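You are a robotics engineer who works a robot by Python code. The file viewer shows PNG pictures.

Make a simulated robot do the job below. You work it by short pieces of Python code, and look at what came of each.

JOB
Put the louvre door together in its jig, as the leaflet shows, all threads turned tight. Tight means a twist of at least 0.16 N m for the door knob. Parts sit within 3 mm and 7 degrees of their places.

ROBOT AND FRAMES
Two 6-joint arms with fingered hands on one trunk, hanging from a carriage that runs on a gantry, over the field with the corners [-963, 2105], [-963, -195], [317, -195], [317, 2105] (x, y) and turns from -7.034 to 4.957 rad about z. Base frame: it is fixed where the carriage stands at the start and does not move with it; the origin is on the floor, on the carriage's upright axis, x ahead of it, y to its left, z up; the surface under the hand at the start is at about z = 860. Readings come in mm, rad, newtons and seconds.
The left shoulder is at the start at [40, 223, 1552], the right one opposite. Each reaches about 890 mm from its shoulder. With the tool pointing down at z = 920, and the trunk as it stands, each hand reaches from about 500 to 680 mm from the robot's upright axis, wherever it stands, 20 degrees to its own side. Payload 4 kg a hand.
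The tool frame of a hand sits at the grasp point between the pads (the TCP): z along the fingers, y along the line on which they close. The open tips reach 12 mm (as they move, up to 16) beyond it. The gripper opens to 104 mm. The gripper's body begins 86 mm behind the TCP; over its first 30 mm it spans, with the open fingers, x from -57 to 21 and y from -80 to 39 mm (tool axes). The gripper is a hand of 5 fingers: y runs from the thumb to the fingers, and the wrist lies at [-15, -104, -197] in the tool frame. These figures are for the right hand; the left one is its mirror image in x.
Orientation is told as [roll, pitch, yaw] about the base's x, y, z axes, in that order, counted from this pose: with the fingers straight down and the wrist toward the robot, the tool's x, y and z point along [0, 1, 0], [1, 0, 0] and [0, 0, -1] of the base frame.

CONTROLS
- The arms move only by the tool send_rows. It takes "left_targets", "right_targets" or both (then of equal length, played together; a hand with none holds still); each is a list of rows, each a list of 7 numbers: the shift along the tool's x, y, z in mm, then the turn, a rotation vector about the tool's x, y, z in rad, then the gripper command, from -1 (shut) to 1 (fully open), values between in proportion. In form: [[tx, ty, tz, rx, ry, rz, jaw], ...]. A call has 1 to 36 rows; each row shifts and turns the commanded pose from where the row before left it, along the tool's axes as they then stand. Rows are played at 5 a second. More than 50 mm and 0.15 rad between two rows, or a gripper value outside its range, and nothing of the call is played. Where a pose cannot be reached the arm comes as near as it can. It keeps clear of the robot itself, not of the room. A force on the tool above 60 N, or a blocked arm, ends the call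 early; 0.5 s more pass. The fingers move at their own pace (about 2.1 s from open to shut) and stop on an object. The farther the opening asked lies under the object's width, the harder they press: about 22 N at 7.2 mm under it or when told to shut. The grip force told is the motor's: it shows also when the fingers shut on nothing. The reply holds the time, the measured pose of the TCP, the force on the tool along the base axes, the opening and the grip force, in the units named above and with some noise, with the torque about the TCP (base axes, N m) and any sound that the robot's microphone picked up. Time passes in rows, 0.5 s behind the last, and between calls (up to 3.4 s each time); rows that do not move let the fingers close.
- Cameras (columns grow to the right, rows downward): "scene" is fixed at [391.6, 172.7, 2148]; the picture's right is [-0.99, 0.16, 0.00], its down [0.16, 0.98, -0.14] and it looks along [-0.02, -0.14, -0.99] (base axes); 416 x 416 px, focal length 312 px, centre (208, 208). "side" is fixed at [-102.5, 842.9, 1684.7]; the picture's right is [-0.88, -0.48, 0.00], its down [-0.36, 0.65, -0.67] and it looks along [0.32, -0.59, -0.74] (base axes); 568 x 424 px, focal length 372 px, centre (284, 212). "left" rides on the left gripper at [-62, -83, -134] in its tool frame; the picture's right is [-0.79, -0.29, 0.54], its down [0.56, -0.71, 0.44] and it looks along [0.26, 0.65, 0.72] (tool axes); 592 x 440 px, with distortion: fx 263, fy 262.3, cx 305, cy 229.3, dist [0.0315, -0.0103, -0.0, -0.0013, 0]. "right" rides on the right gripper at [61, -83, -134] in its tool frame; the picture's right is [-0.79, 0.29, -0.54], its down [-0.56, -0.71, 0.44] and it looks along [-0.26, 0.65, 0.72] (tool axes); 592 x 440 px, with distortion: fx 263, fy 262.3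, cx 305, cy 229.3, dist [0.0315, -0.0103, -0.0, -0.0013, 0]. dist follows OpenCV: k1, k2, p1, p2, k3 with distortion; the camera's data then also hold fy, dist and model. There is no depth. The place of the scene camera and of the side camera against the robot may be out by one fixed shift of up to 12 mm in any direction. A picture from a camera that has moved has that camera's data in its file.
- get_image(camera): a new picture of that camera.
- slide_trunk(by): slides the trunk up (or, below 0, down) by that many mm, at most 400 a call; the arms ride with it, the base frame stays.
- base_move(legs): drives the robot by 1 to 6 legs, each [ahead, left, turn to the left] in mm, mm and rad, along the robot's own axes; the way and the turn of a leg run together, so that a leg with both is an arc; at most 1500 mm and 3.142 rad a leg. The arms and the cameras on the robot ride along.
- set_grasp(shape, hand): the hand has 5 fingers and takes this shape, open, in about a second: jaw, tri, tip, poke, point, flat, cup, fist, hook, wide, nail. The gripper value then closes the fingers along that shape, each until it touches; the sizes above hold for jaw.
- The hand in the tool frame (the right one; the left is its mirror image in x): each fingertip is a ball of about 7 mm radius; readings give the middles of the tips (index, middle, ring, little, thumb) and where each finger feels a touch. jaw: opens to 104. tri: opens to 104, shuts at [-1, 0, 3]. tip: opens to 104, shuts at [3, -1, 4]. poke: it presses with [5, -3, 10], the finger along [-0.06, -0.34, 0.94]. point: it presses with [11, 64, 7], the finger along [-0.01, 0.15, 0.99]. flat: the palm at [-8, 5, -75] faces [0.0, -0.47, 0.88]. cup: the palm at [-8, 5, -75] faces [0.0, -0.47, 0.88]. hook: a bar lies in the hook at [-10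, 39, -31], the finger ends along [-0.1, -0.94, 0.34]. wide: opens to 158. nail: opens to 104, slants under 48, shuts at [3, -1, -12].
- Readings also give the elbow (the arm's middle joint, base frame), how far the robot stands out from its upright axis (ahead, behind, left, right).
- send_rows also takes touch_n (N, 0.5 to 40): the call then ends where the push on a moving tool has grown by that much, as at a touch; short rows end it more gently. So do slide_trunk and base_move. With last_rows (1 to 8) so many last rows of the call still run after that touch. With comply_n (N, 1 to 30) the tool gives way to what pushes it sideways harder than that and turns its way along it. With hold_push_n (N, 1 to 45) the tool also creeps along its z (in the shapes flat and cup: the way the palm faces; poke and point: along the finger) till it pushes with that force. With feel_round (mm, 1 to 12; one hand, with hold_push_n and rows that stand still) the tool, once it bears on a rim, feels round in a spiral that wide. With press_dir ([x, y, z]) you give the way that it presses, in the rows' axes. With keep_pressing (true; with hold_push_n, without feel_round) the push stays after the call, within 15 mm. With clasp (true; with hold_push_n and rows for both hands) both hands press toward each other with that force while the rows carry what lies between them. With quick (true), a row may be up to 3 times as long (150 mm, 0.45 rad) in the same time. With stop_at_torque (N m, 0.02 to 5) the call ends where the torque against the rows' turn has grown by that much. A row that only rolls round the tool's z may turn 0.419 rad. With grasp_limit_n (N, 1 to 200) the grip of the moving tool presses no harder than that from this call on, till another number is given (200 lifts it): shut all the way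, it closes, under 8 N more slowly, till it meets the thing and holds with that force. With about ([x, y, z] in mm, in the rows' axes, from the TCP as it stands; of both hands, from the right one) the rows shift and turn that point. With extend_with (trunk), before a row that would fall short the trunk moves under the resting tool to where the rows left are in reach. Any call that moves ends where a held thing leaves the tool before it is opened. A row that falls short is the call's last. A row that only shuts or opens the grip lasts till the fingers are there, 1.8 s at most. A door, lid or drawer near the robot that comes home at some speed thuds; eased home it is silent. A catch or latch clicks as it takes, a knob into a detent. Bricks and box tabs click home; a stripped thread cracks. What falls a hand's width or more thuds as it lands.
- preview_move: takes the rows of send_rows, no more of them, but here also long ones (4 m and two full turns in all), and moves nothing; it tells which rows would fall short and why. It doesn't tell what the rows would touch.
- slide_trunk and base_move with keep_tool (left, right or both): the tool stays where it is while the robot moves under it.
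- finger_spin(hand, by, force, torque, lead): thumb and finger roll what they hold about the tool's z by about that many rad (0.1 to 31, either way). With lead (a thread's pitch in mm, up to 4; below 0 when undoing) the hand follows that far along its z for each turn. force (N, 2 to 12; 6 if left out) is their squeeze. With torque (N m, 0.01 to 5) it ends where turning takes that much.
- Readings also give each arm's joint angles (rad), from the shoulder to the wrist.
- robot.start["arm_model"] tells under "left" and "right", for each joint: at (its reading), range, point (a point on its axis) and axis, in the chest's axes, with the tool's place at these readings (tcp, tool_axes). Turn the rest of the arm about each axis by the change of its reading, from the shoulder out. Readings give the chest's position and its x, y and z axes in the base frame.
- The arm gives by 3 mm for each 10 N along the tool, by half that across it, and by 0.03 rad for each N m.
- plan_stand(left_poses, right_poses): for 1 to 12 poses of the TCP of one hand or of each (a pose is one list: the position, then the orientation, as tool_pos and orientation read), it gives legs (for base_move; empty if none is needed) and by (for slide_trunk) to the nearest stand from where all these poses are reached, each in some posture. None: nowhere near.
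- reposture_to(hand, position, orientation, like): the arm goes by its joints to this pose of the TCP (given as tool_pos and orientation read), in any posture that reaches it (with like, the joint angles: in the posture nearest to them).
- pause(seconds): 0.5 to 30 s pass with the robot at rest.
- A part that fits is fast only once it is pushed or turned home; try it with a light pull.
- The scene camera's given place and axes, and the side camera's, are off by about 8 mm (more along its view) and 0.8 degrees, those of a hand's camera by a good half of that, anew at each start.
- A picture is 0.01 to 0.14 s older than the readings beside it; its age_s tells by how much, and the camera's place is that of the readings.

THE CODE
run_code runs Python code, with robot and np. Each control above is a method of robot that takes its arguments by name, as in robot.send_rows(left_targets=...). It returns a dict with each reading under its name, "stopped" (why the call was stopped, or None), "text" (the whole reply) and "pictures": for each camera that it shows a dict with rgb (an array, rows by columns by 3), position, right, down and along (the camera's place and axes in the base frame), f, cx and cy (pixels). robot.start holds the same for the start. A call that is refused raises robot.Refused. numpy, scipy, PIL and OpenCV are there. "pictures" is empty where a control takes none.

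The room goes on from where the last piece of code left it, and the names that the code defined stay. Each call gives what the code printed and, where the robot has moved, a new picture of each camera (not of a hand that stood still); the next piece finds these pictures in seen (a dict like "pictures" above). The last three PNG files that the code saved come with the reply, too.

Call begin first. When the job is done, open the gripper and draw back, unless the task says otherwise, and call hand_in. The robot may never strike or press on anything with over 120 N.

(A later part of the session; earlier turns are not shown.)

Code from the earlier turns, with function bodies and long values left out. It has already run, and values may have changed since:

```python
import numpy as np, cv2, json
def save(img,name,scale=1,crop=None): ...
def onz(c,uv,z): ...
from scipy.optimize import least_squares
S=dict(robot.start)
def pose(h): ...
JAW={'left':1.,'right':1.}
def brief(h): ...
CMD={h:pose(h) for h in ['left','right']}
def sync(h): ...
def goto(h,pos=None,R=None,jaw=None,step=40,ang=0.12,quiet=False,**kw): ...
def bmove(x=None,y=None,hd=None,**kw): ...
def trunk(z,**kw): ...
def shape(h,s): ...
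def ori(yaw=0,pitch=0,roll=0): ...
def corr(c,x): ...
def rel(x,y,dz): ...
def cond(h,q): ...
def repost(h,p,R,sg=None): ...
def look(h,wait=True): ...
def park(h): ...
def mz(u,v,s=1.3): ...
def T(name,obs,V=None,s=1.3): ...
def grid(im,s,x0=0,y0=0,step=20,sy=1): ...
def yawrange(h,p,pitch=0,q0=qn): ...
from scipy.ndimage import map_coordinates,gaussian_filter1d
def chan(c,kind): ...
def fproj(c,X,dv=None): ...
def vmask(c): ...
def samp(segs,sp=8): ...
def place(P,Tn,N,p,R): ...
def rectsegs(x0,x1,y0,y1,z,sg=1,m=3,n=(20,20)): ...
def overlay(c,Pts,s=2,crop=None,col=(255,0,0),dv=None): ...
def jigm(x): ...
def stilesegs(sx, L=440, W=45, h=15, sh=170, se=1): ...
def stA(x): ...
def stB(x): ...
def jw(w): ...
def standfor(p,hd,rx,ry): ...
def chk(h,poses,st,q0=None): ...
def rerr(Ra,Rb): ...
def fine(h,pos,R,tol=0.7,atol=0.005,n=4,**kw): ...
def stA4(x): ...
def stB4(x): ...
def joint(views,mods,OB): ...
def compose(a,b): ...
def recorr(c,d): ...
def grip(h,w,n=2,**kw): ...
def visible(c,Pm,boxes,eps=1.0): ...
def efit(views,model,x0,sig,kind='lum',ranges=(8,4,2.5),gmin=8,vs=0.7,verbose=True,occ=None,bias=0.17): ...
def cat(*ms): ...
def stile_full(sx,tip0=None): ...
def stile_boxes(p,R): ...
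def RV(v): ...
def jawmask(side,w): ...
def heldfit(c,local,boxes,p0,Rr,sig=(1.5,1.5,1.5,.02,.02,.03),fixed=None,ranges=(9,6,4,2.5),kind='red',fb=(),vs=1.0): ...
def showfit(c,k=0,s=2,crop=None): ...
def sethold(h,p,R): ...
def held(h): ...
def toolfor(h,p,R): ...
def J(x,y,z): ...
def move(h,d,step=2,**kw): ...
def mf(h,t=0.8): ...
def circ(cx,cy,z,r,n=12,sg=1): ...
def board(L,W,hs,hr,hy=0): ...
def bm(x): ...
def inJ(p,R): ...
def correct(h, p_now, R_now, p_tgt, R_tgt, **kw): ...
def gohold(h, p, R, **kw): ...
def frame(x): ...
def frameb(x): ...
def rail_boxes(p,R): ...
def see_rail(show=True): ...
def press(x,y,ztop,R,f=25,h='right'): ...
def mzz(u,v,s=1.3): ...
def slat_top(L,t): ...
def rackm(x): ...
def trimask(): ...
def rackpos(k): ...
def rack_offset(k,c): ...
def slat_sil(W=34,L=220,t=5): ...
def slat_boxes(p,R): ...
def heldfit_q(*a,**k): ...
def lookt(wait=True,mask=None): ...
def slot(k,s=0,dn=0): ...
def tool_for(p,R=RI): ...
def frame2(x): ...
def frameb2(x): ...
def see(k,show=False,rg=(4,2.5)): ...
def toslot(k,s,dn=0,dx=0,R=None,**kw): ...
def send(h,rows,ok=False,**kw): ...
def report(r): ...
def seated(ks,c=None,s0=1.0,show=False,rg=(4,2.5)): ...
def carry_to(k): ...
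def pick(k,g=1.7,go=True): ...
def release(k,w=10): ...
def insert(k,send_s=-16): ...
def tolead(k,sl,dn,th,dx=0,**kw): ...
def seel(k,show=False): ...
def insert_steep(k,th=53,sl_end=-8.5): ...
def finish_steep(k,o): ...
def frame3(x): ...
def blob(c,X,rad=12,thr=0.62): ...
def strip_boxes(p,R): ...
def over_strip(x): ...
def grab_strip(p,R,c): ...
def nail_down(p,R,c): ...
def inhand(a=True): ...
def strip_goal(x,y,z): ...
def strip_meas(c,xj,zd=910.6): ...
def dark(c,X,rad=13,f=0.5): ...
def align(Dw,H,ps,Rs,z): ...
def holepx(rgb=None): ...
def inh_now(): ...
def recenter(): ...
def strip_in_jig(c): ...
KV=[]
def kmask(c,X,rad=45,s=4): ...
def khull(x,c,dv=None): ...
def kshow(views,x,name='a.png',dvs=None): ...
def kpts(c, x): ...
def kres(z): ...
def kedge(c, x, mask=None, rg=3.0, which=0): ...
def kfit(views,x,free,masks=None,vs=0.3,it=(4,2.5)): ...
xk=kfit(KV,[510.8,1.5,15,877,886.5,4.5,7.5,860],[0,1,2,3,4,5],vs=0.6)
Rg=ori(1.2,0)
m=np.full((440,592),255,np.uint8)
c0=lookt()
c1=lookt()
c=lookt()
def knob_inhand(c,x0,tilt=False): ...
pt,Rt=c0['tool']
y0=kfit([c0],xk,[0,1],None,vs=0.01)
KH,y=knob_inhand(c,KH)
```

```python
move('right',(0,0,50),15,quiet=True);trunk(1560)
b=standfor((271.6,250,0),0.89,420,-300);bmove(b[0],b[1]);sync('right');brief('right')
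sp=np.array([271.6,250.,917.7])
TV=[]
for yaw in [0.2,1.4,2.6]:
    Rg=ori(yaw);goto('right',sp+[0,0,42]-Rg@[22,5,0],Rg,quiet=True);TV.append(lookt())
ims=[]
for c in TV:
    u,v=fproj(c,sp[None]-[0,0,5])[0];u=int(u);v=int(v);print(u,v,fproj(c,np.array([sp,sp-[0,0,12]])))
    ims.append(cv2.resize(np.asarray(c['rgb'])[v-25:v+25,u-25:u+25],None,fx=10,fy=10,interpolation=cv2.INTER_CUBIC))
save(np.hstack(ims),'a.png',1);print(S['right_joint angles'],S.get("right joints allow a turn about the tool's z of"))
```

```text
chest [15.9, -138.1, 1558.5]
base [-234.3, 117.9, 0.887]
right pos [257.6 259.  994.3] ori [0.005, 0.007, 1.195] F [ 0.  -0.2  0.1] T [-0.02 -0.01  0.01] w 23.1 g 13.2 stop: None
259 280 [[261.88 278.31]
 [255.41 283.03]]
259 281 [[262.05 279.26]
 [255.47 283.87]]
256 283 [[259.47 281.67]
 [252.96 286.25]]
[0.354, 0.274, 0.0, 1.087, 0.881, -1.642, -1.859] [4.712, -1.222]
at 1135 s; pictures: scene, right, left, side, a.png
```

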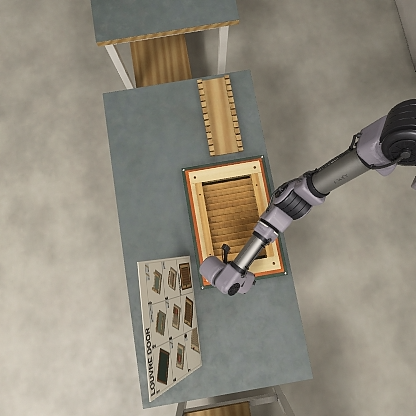

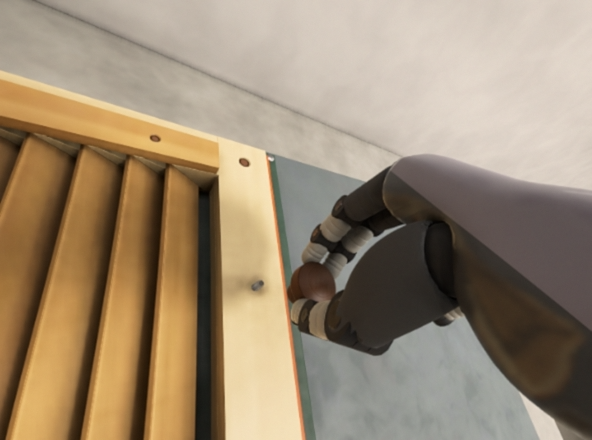

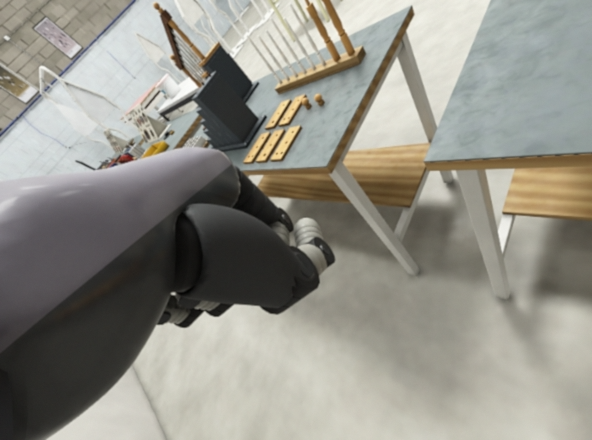

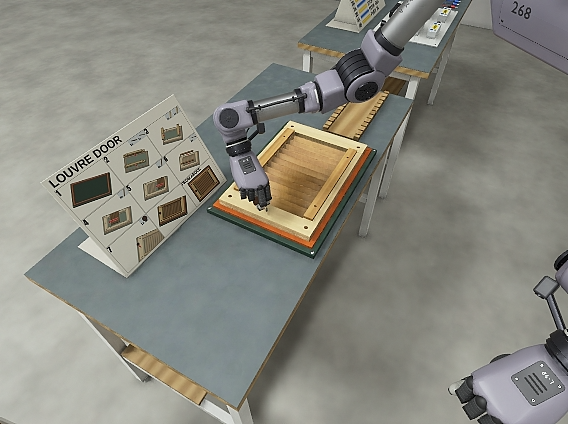

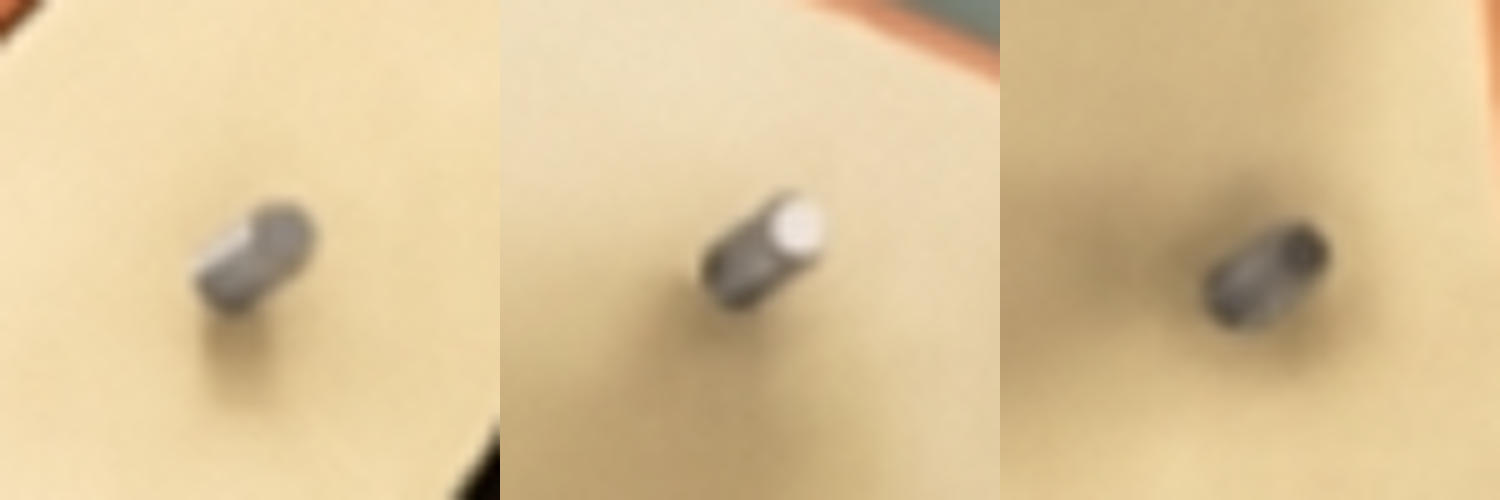

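```python
top=[(262.0,278.1),(263.3,278.1),(260.6,282.4)];bot=[(256.3,282.7),(257.0,283.1),(254.3,286.9)]
def tri3(views,uvs,x0): 
    r=least_squares(lambda x:np.concatenate([fproj(c,x[None])[0]-q for c,q in zip(views,uvs)]),x0);return r.x,r.fun.round(2)
T_,e=tri3(TV,top,sp);B_,e2=tri3(TV,bot,sp);print(T_,e,B_,e2)
c=TV[2];a=onz(c,top[2],T_[2]);b=onz(c,bot[2],B_[2]);print(a,b,c['tool'][0],CMD['right'][0])
```

```text
[271.99 250.55 918.19] [-0.1  -0.84 -0.33  0.48 -0.12 -0.41] [272.13 250.25 906.89] [-0.13 -0.83 -0.2   0.27 -0.36 -0.41]
[272.3  250.62 918.19] [272.45 250.52 906.89] [285.83 266.74 960.87] [287.23 266.27 959.7 ]
at 1135 s; pictures: none, as the robot has not moved
```

```python
CMD['right']=c['tool'];Rg=ori(2.6)
KS=np.array([-1.1,0.2,24.75]);ST=a.copy()
goto('right',ST+[0,0,6]-Rg@KS,Rg,step=6)
c=lookt();pt,Rt=c['tool'];print('stem end',pt+Rt@KS)
KH,y=knob_inhand(c,KH);print(KH)
save(overlay(c,np.array([ST,b,pt+Rt@KS]),8,(250,245,350,335)),'b.png')
r=move('right',(0,0,-11),0.8,touch_n=4)
print(mf('right',0.6))
c=lookt();pt,Rt=c['tool'];print('stem end',pt+Rt@KS)
save(c['rgb'],'a.png',8,(250,245,350,335))
```

```text
right pos [272.  249.  947.9] ori [0.0, 0.005, 2.599] F [-0.9 -0.1 -0.1] T [0.04 0.02 0.  ] w 23.0 g 12.4 stop: None
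stem end [273.19 249.65 923.47]
[-1.14 -0.7   3.26]
right pos [272.5 248.  936.6] ori [0.0, 0.005, 2.601] F [0.4 0.3 0.6] T [-0.01  0.01  0.  ] w 23.0 g 12.5 stop: None
[-0.14  0.06  0.26]
stem end [272.86 248.34 911.66]
at 1141 s; pictures: scene, right, side, b.png, a.png
```

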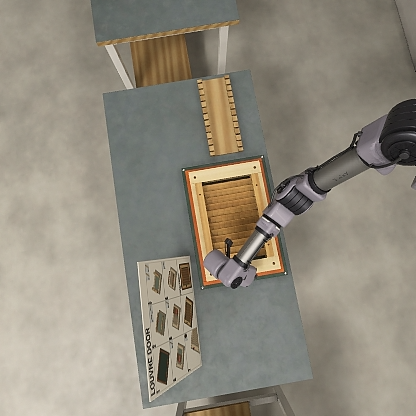

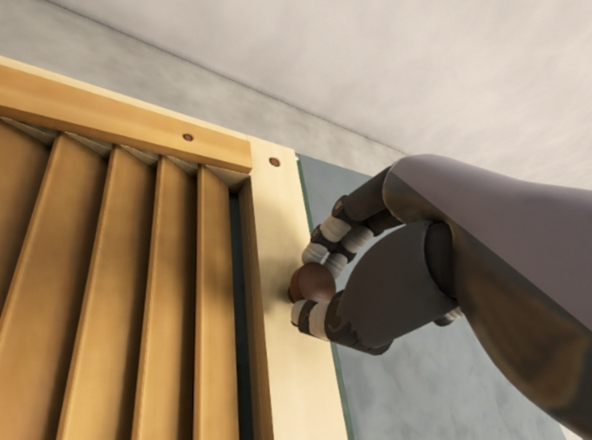

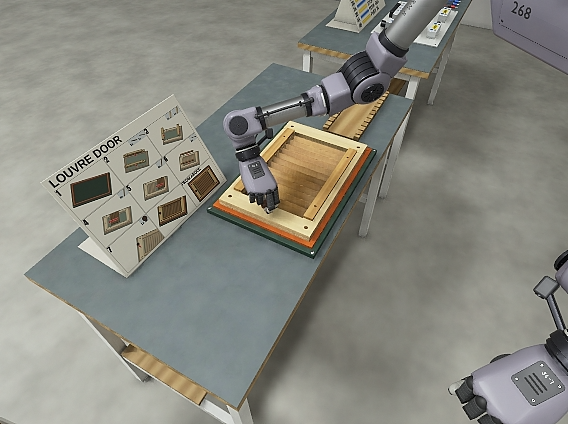

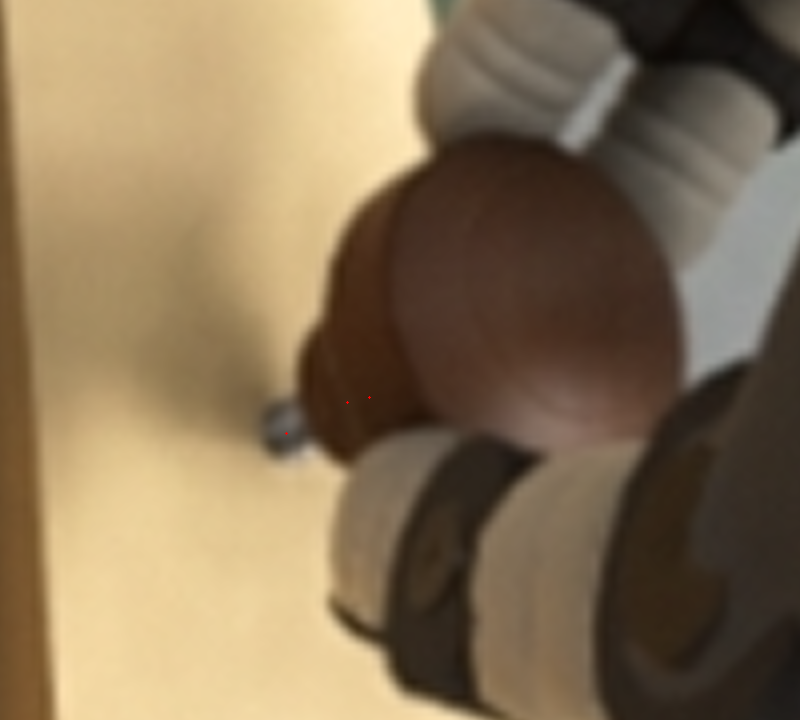

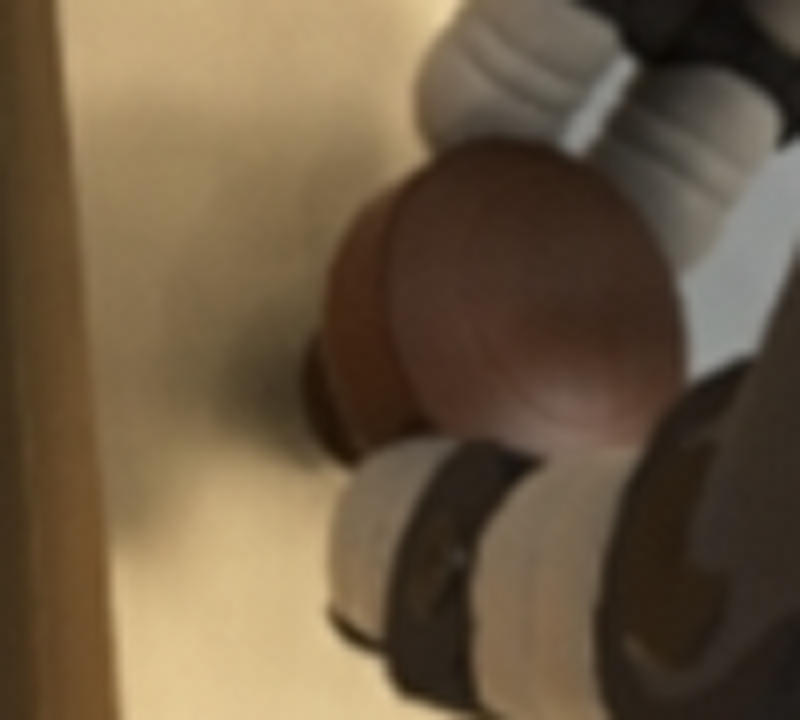

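```python
zs=[]
for i in range(7):
    move('right',(0,0,-0.7),0.7,quiet=True);F=mf('right',0.5);print(round(CMD['right'][0][2],2),S['right_tool_pos'],F,S['right_ft_torque'])
    if F[2]>3: break
c=lookt();pt,Rt=c['tool'];print('stem end',pt+Rt@KS)
save(c['rgb'],'a.png',8,(250,245,350,335))
```

```text
937.24 [272.3, 248.6, 937.2] [-0.11  0.61 -0.83] [0.0, -0.04, -0.03]
936.54 [272.3, 248.6, 937.2] [-0.06  0.47 -0.59] [-0.02, -0.02, -0.02]
935.84 [272.4, 248.6, 936.8] [-0.75  0.86  2.93] [-0.01, 0.01, 0.02]
935.14 [273.2, 248.0, 935.1] [-1.11 -0.11  5.98] [0.0, 0.0, -0.02]
stem end [274.01 248.86 910.18]
at 1146 s; pictures: scene, side, a.png
```

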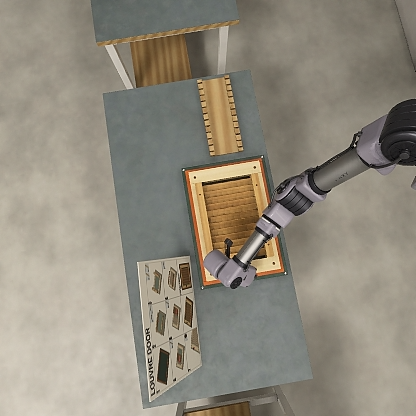

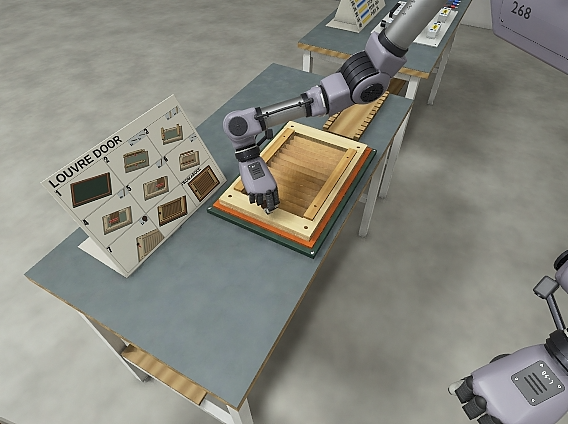

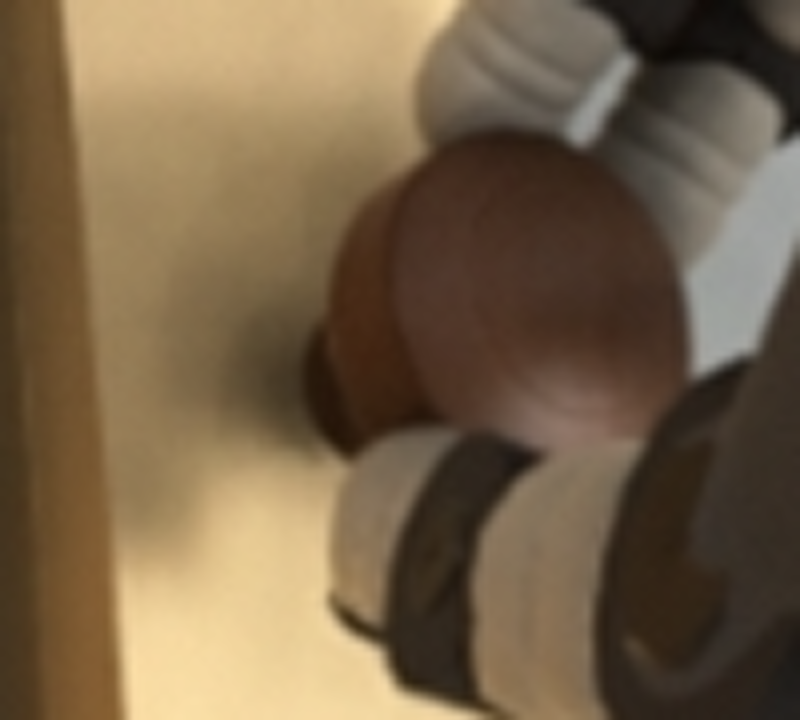

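```python
move('right',(0,0,0.5),0.5,quiet=True)
AX=[-1.2,0.0,3.3]
def turn(a,per=0.15,push=3,tq=0.12):
    n=int(np.ceil(abs(a)/per-1e-6));kw=dict(about=AX)
    if push: kw['hold_push_n']=push
    if tq: kw['stop_at_torque']=tq
    r=send('right',[[0,0,0,0,0,a/n,JAW['right']]]*n,**kw)
    p,R=pose('right');print('axis',p+R@AX,'yaw',S['right_orientation'],'F',S['right_wrist_force'],'T',S['right_ft_torque'],S['right_width'],S['right_grasp_force'],r['stopped'],r.get('sound'),S.get("right joints allow a turn about the tool's z of"))
    return r
for i in range(3):
    r=turn(1.45)
    if r['stopped']: break
print(r['text'])
c=lookt();save(c['rgb'],'a.png',8,(250,245,350,335))
```

```text
axis [271.99 249.7  931.7 ] yaw [0.001, 0.003, 1.15] F [-1.6, -1.5, 2.9] T [-0.03, -0.02, 0.01] 23.4 13.9 None None [3.142, -2.618]
axis [272.24 250.17 931.1 ] yaw [0.003, 0.002, -0.301] F [-2.8, 1.6, 0.3] T [0.0, 0.0, 0.03] 23.5 14.5 None None [1.745, -4.014]
axis [272.65 250.71 931.49] yaw [0.01, 0.0, -1.749] F [-0.6, 2.3, 3.8] T [0.03, 0.03, 0.02] 23.4 15.1 None None [0.349, -5.585]
time: 1153.8
left_tool_pos: [-258.6, 595.5, 1131.8]
left_orientation: [-0.002, -0.1, 0.86]
left_wrist_force: [0.8, 0.3, -0.4]
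left_ft_torque: [-0.01, -0.02, 0.02]
left_width: 0.0
left_grasp_force: 0.2
left_shape: fist
left_fingertips: [[-6.8, -5.5, -57.2], [10.4, -6.9, -56.5], [26.3, -10.4, -62.5], [41.8, -11.3, -66.4], [-19.7, 17.5, -18.2]]
left_joint angles: [-0.485, 0.356, 0.0, 2.346, 0.148, -1.094, 0.253]
left_elbow: [-554.3, 274.1, 1260.7]
right_tool_pos: [273.8, 250.5, 934.8]
right_orientation: [0.01, 0.0, -1.749]
right_wrist_force: [-0.6, 2.3, 3.8]
right_ft_torque: [0.03, 0.03, 0.02]
right_width: 23.4
right_grasp_force: 15.1
right_shape: tri
right_fingertips: [[6.4, 17.7, 2.4], [-9.4, 18.0, 2.9], [-27.0, -4.1, -65.6], [-43.7, -6.7, -70.3], [0.5, -19.3, 3.0]]
right_touch: [[5.6, 13.6, 2.9], [-8.1, 14.3, 2.6], -, -, [-1.1, -14.1, 3.2]]
right_joint angles: [0.483, -0.059, 0.0, 0.67, -0.337, -1.742, 2.724]
right_elbow: [63.8, 168.1, 1268.0]
right joints allow a turn about the tool's z of: [0.349, -5.585]
trunk travel left (down, up): [-731.0, 69.0]
robot x, y, heading: [-234.7, 118.3, 0.887]
stands out: [561.0, 151.0, 410.0, 351.0]
chest position: [-235.6, 122.0, 1558.6]
chest axes: [[0.6343, 0.7731, 0.0003], [-0.7731, 0.6343, 0.0001], [-0.0001, -0.0003, 1.0]]
at 1154 s; pictures: scene, right, side, a.png
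```

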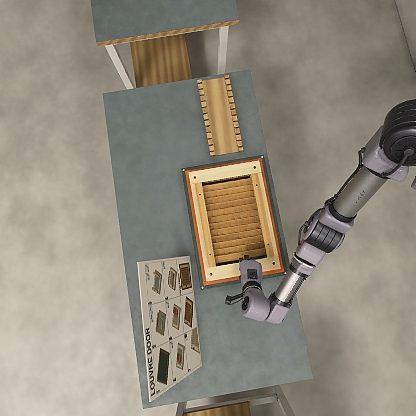

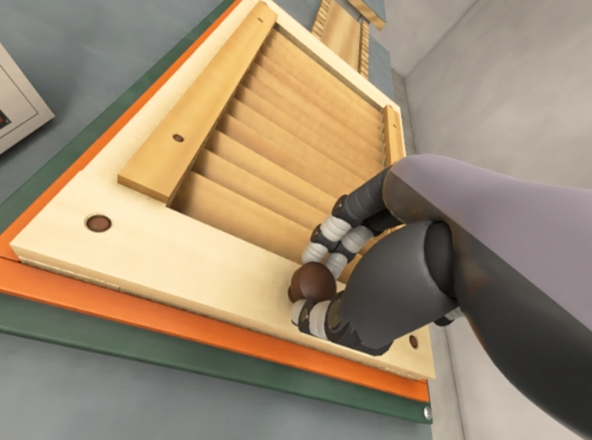

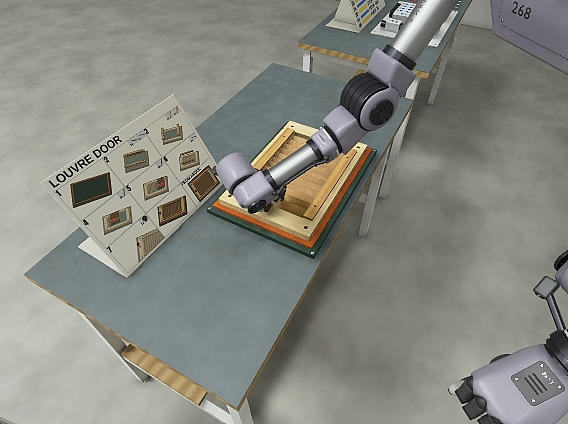

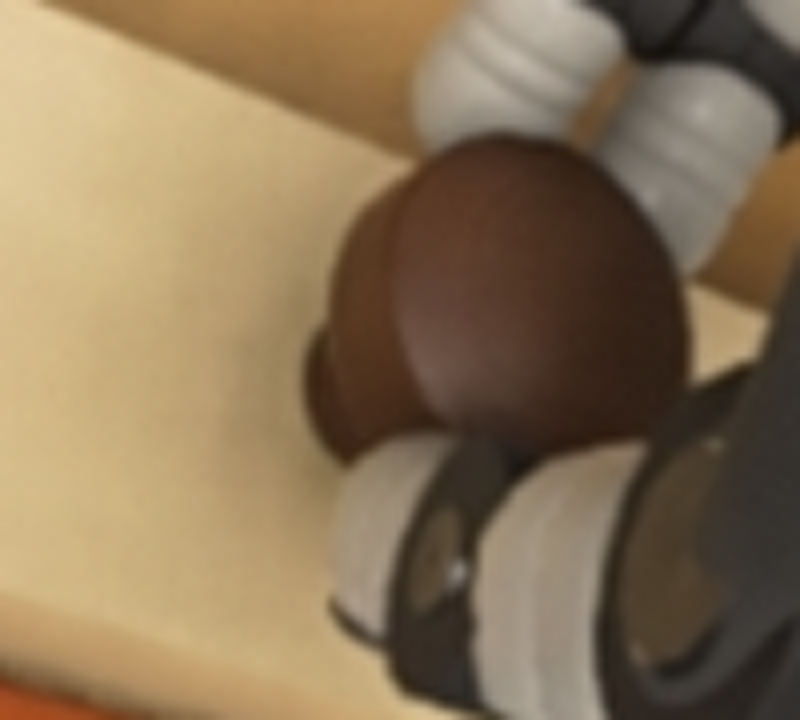

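```python
for i in range(3):
    send('right',[[0,0,-0.6,0,0,0,JAW['right']]]);print(mf('right',0.5),S['right_tool_pos'])
send('right',[[0,0,1.0,0,0,0,JAW['right']]]);print(mf('right',0.5),S['right_tool_pos'])
def back(a):
    send('right',[[0,0,0,0,0,0,jw(40)]]*2)
    n=int(np.ceil(a/0.3));send('right',[[0,0,0,0,0,-a/n,jw(40)]]*n,about=AX)
back(4.65)
c=lookt();save(c['rgb'],'a.png',8,(250,245,350,335));brief('right')
```

```text
[0.02 3.39 1.75] [273.7, 250.1, 935.1]
[-1.92  2.68  2.94] [273.9, 250.2, 935.2]
[-0.35  2.64  0.33] [273.4, 250.0, 935.9]
[-0.43  2.73  0.78] [273.4, 250.0, 935.9]
right pos [271.6 248.6 934.5] ori [0.002, 0.004, 2.895] F [0.2 0.1 0. ] T [0.01 0.04 0.  ] w 40.4 g 0.1 stop: None
at 1164 s; pictures: scene, right, side, a.png
```

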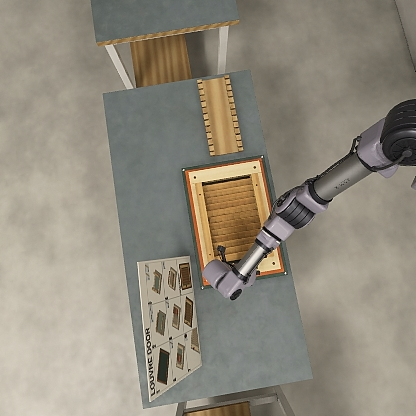

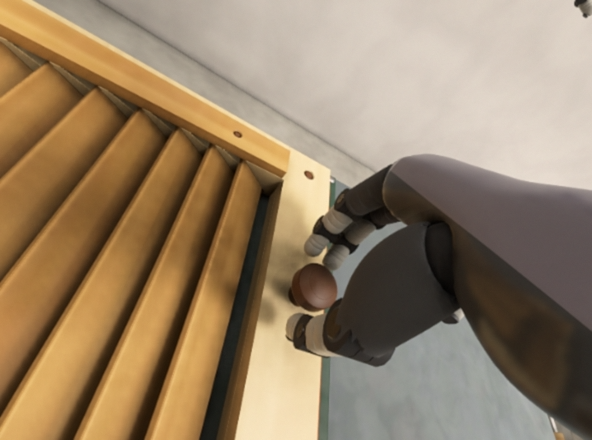

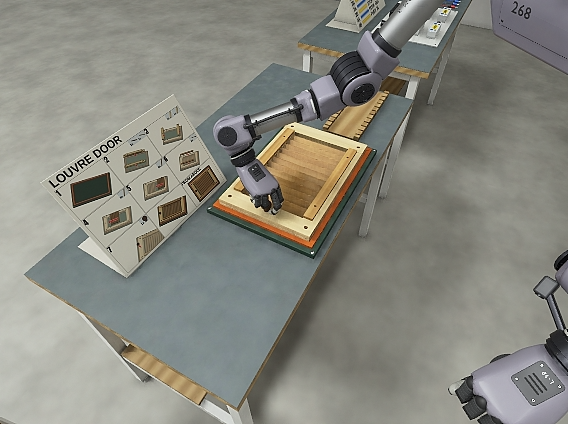

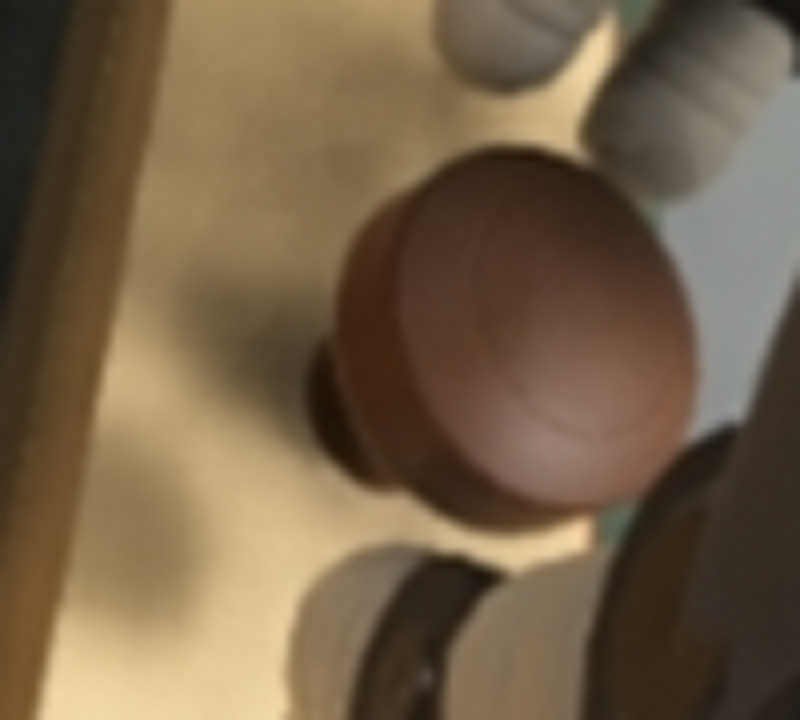

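```python
def kopen(c):
    pt,Rt=c['tool'];p=pt+Rt@np.array(AX);x=np.array([p[0],p[1],14.6,p[2]-4.5,p[2]+4.5,5.5,7.5,p[2]-21.5])
    y=kfit([c],x,[0,1],None,vs=0.01);return Rt.T@(np.r_[y[:2],p[2]]-pt)
k=kopen(c);print(k)
send('right',[[0.5*(k[0]-AX[0]),0.5*(k[1]-0.3),0,0,0,0,JAW['right']]])
def stroke(a=4.3):
    send('right',[[0,0,0,0,0,0,jw(19)]]*3);print('grip F',S['right_wrist_force'],S['right_tool_pos'])
    done=0
    for i in range(2):
        r=turn(a/2)
        if r['stopped']: return r
    back(a);return r
for j in range(2):
    r=stroke()
    if r['stopped']: break
    c=lookt();print('knob',kopen(c),c['tool'][0])
c=lookt();save(c['rgb'],'a.png',8,(250,245,350,335))
```

```text
[-2.39  0.26  3.3 ]
grip F [-0.2, -0.3, 0.0] [273.6, 247.9, 934.5]
axis [272.8  250.31 930.3 ] yaw [0.0, 0.005, 0.748] F [-2.8, -2.1, 3.1] T [-0.04, 0.04, -0.02] 23.5 13.3 None None [2.793, -2.967]
axis [272.73 251.2  929.49] yaw [0.005, 0.001, -1.4] F [-2.6, -0.2, 2.2] T [0.0, -0.02, 0.03] 23.7 14.4 None None [0.698, -5.236]
knob [-1.74  1.47  3.29] [273.52 249.01 933.02]
grip F [0.1, -1.0, -0.3] [273.0, 249.8, 932.2]
axis [272.81 249.92 930.4 ] yaw [0.001, 0.001, 0.749] F [-5.6, -1.6, 3.5] T [-0.02, 0.01, 0.02] 25.4 18.5 None None [2.793, -2.967]
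axis [271.83 251.3  929.9 ] yaw [0.003, -0.001, -1.402] F [-3.5, 1.7, 3.2] T [-0.02, 0.01, 0.0] 24.7 17.6 None None [0.698, -5.236]
knob [-2.57  1.65  3.29] [273.36 248.91 932.11]
at 1195 s; pictures: scene, side, a.png
```

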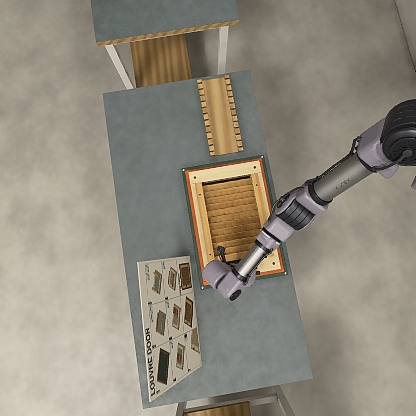

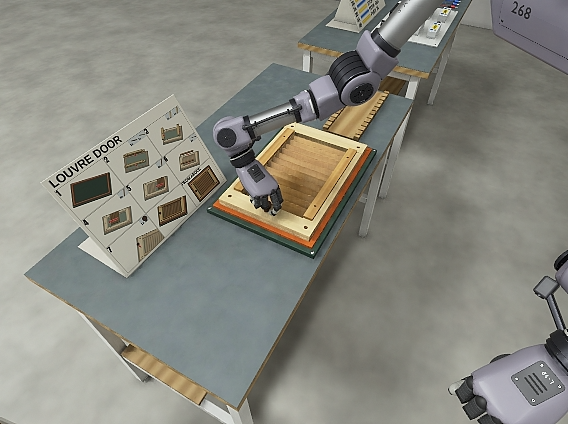

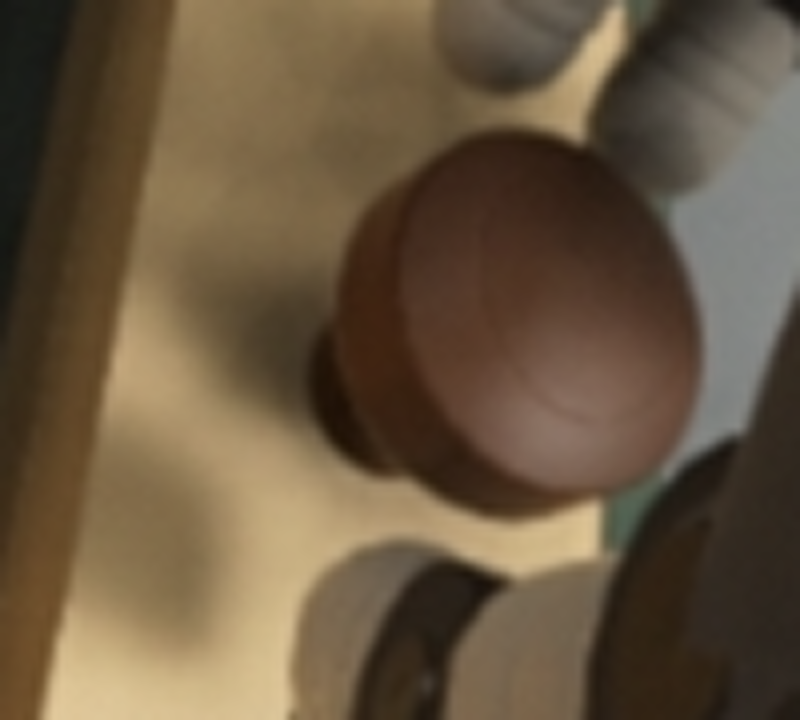

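```python
send('right',[[0,0,-2.0,0,0,0,JAW['right']]]);c=lookt();print(kopen(c),c['tool'][0])
send('right',[[0,0,0,0,0,0,jw(19)]]*3);print(mf('right',0.5),S['right_tool_pos'])
send('right',[[0,0,-0.8,0,0,0,JAW['right']]]*2);print(mf('right',0.5),S['right_tool_pos'])
c1=lookt()
send('right',[[0,0,0.8,0,0,0,JAW['right']]]*2);print(mf('right',0.5),S['right_tool_pos'])
c2=lookt()
save(np.hstack([np.asarray(k['rgb'])[240:340,250:350] for k in(c,c1,c2)]),'a.png',5)
```

```text
[-1.46  0.38  3.3 ] [273.23 248.   934.44]
[-0.41 -1.06  0.03] [273.3, 248.5, 935.2]
[-0.1  -0.72 -1.39] [271.9, 251.3, 936.2]
[ 0.13 -0.66 -0.44] [271.7, 250.6, 936.1]
at 1202 s; pictures: scene, right, side, a.png
```

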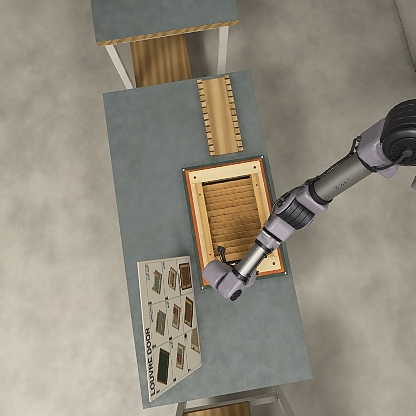

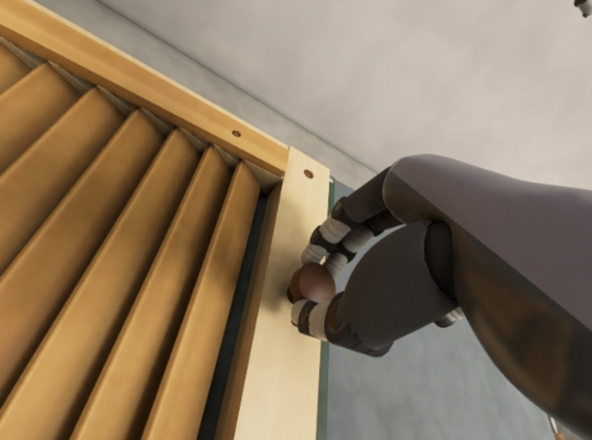

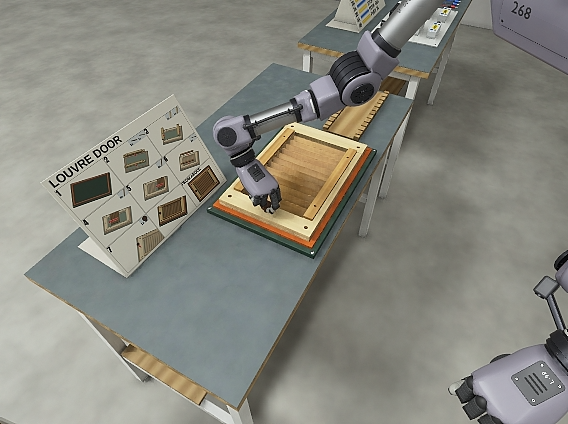

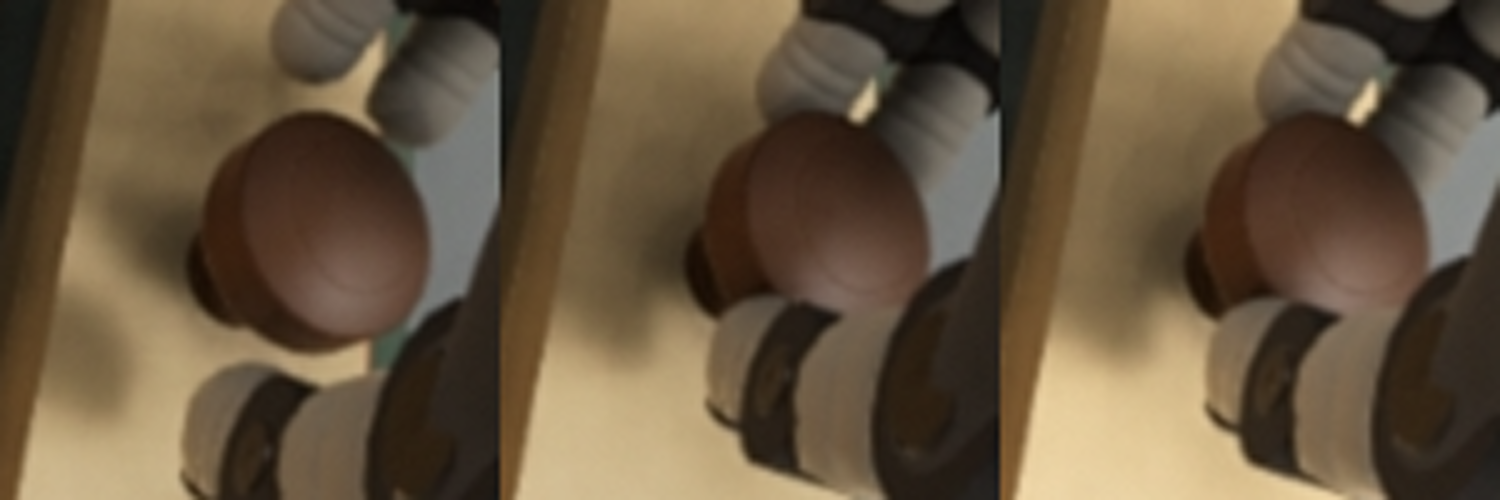

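```python
up=0
for i in range(4):
    send('right',[[0,0,-1.,0,0,0,JAW['right']]]);up+=1;F=mf('right',0.7);print(up,F,S['right_tool_pos'])
    if F[2]<-5: break
c1=lookt()
for i in range(up+1):
    send('right',[[0,0,1.,0,0,0,JAW['right']]]);F=mf('right',0.7);print(F,S['right_tool_pos'])
c2=lookt()
save(np.hstack([np.asarray(k['rgb'])[240:340,250:350] for k in(c1,c2)]),'a.png',6)
```

```text
1 [ 0.26 -0.33 -0.2 ] [271.6, 250.5, 936.5]
2 [-0.5   0.16 -2.92] [272.0, 249.6, 936.8]
3 [-0.37 -0.32 -2.48] [272.6, 249.5, 937.3]
4 [-0.22 -0.03 -2.19] [272.6, 249.5, 937.3]
[-0.12 -0.41 -2.72] [272.6, 249.5, 937.3]
[-1.82 -1.17 -2.03] [272.5, 249.0, 936.7]
[-0.33 -0.34 -2.34] [272.2, 249.4, 936.2]
[-0.23 -1.61 -1.13] [271.9, 248.6, 935.0]
[-1.36 -2.85  2.01] [271.9, 248.6, 934.5]
at 1213 s; pictures: scene, side, a.png
```

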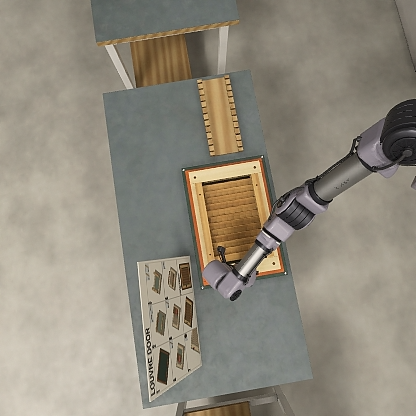

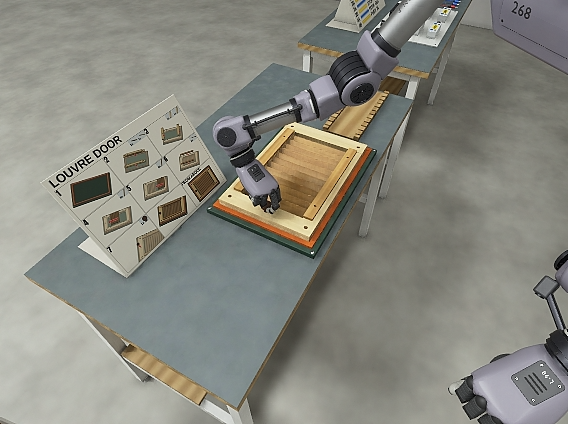

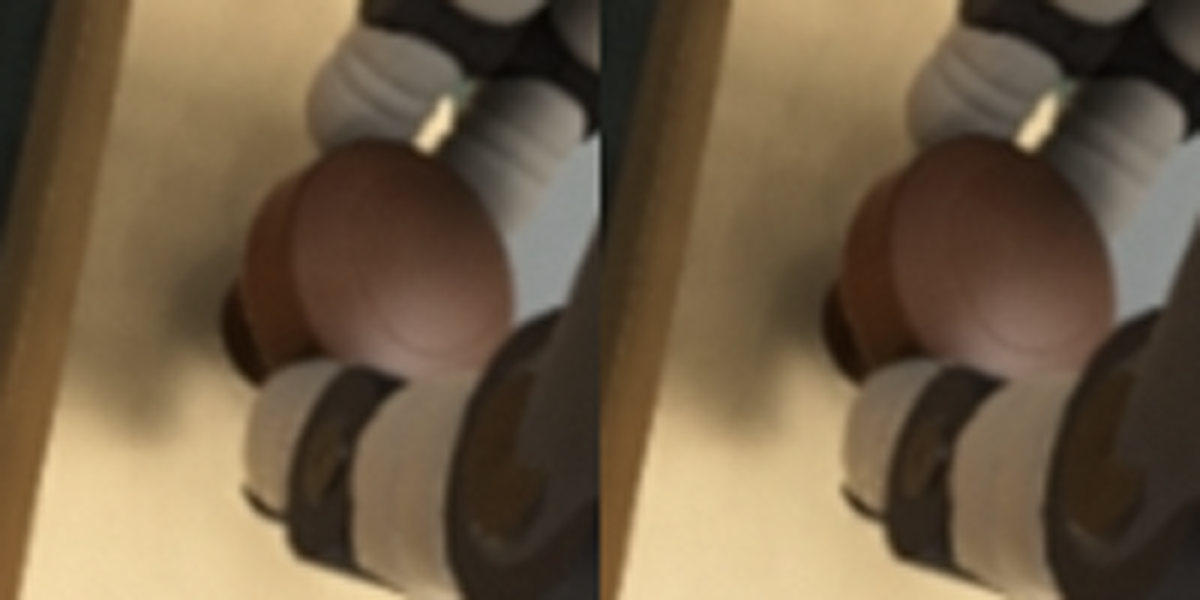

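```python
def turn(a,per=0.15,lead=0.8,tq=0.12):
    n=int(np.ceil(abs(a)/per-1e-6));kw=dict(about=AX)
    if tq: kw['stop_at_torque']=tq
    r=send('right',[[0,0,lead*a/n/2/np.pi,0,0,a/n,JAW['right']]]*n,**kw)
    p,R=pose('right');print('axis',p+R@AX,'yaw',S['right_orientation'],'F',S['right_wrist_force'],'T',S['right_ft_torque'],S['right_width'],S['right_grasp_force'],r['stopped'],r.get('sound'))
    return r
def stroke(a=4.3,pre=0.8):
    send('right',[[0,0,0,0,0,0,jw(19)]]*2+[[0,0,pre,0,0,0,jw(19)]])
    for i in range(2):
        r=turn(a/2)
        if r['stopped']: return r
    send('right',[[0,0,0,0,0,0,jw(40)]]*2)
    n=int(np.ceil(a/0.3));send('right',[[0,0,-pre/n,0,0,-a/n,jw(40)]]*n,about=AX);return r
for j in range(3):
    r=stroke(pre=0 if j==0 else 0.8)
    if r['stopped']: break
    c=lookt();print('knob',kopen(c),c['tool'][0])
c=lookt();save(c['rgb'],'a.png',2)
```

```text
axis [272.23 251.52 929.8 ] yaw [-0.003, -0.001, 0.748] F [-2.5, 0.3, 0.8] T [-0.05, 0.05, 0.01] 22.6 10.6 None None
axis [272.85 250.29 930.79] yaw [0.008, -0.005, -1.401] F [-1.2, -0.1, 0.9] T [0.03, 0.01, 0.05] 21.7 10.9 None None
knob [-1.1   1.15  3.29] [273.81 249.29 933.15]
axis [272.91 250.22 929.9 ] yaw [0.001, 0.001, 0.746] F [-2.3, -0.4, 0.7] T [-0.03, 0.05, 0.04] 21.6 10.7 None None
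axis [273.56 250.7  930.38] yaw [0.014, -0.003, -1.401] F [-2.4, 0.0, -0.2] T [0.04, -0.02, 0.02] 22.9 11.0 None None
knob [-0.01 -0.81  3.3 ] [272.52 248.94 934.83]
axis [273.82 249.92 930.9 ] yaw [-0.001, -0.002, 0.747] F [-4.0, 1.3, 0.6] T [-0.02, 0.01, 0.07] 22.3 9.1 None None
  >> stopped in row 13 (right hand): the torque grew by the amount asked; the commanded pose is now the measured one
axis [272.39 251.37 930.79] yaw [0.01, -0.006, -0.913] F [-1.7, -0.4, -0.4] T [-0.02, -0.01, 0.02] 23.6 11.1 stopped in row 13 (right hand): the torque grew by the amount asked; the commanded pose is now the measured one None
at 1249 s; pictures: scene, right, side, a.png
```

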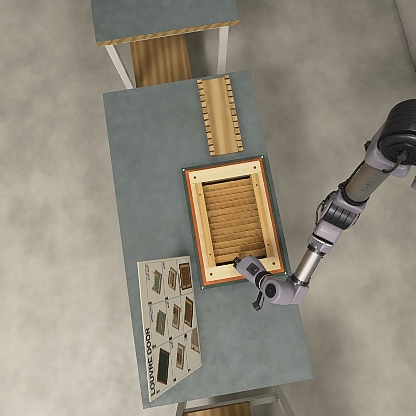

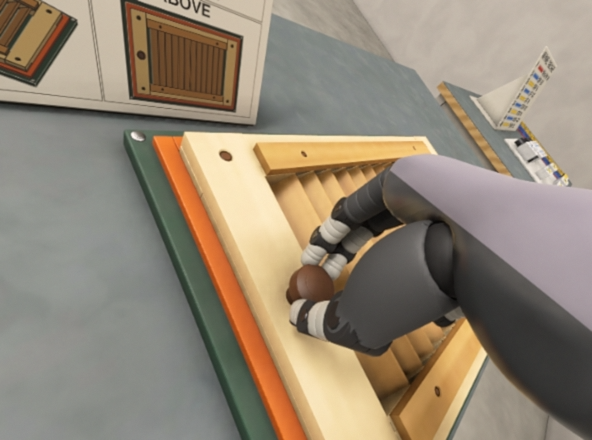

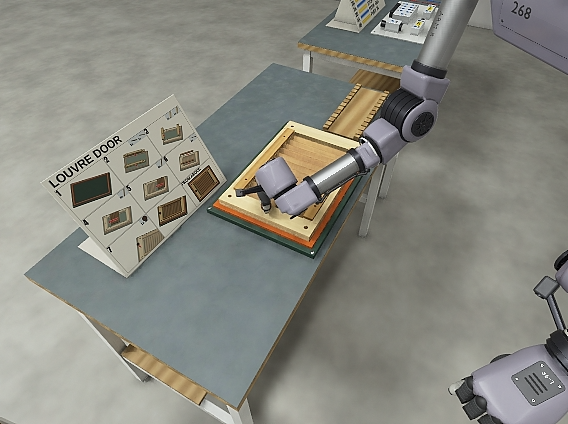

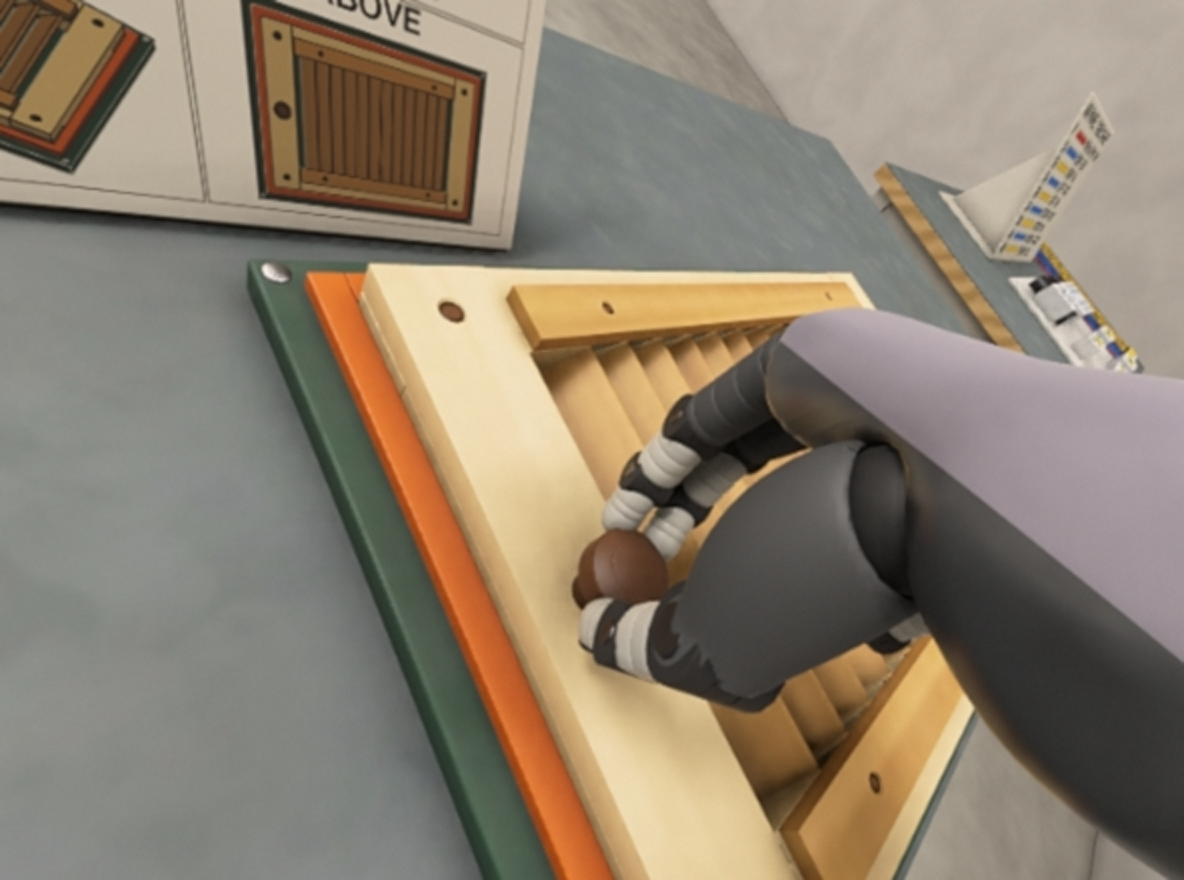

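```python
send('right',[[0,0,0,0,0,0,jw(48)]]*2)
V=[lookt()]
for i in range(3):
    send('right',[[0,0,0,0,0,-0.3,jw(48)]]*4,about=AX);V.append(lookt())
y=kfit(V,[272.3,250.4,14.8,924.,932.7,6.9,7.5,906.9],[0,1,3,4],vs=0.6);print(y,kfit.dv,V[-1]['tool'][0]);y[7]=y[3]-17.15
kshow(V,y,'a.png',kfit.dv)
```

```text
[272.59 250.7   14.8  923.9  932.42   6.9    7.5  906.9 ] [[ 0.57 -0.02 -0.02]
 [-0.55 -0.55  0.58]
 [-0.45  0.44  0.09]
 [ 0.43  0.13 -0.66]] [273.15 249.95 935.02]
at 1257 s; pictures: scene, right, side, a.png
```

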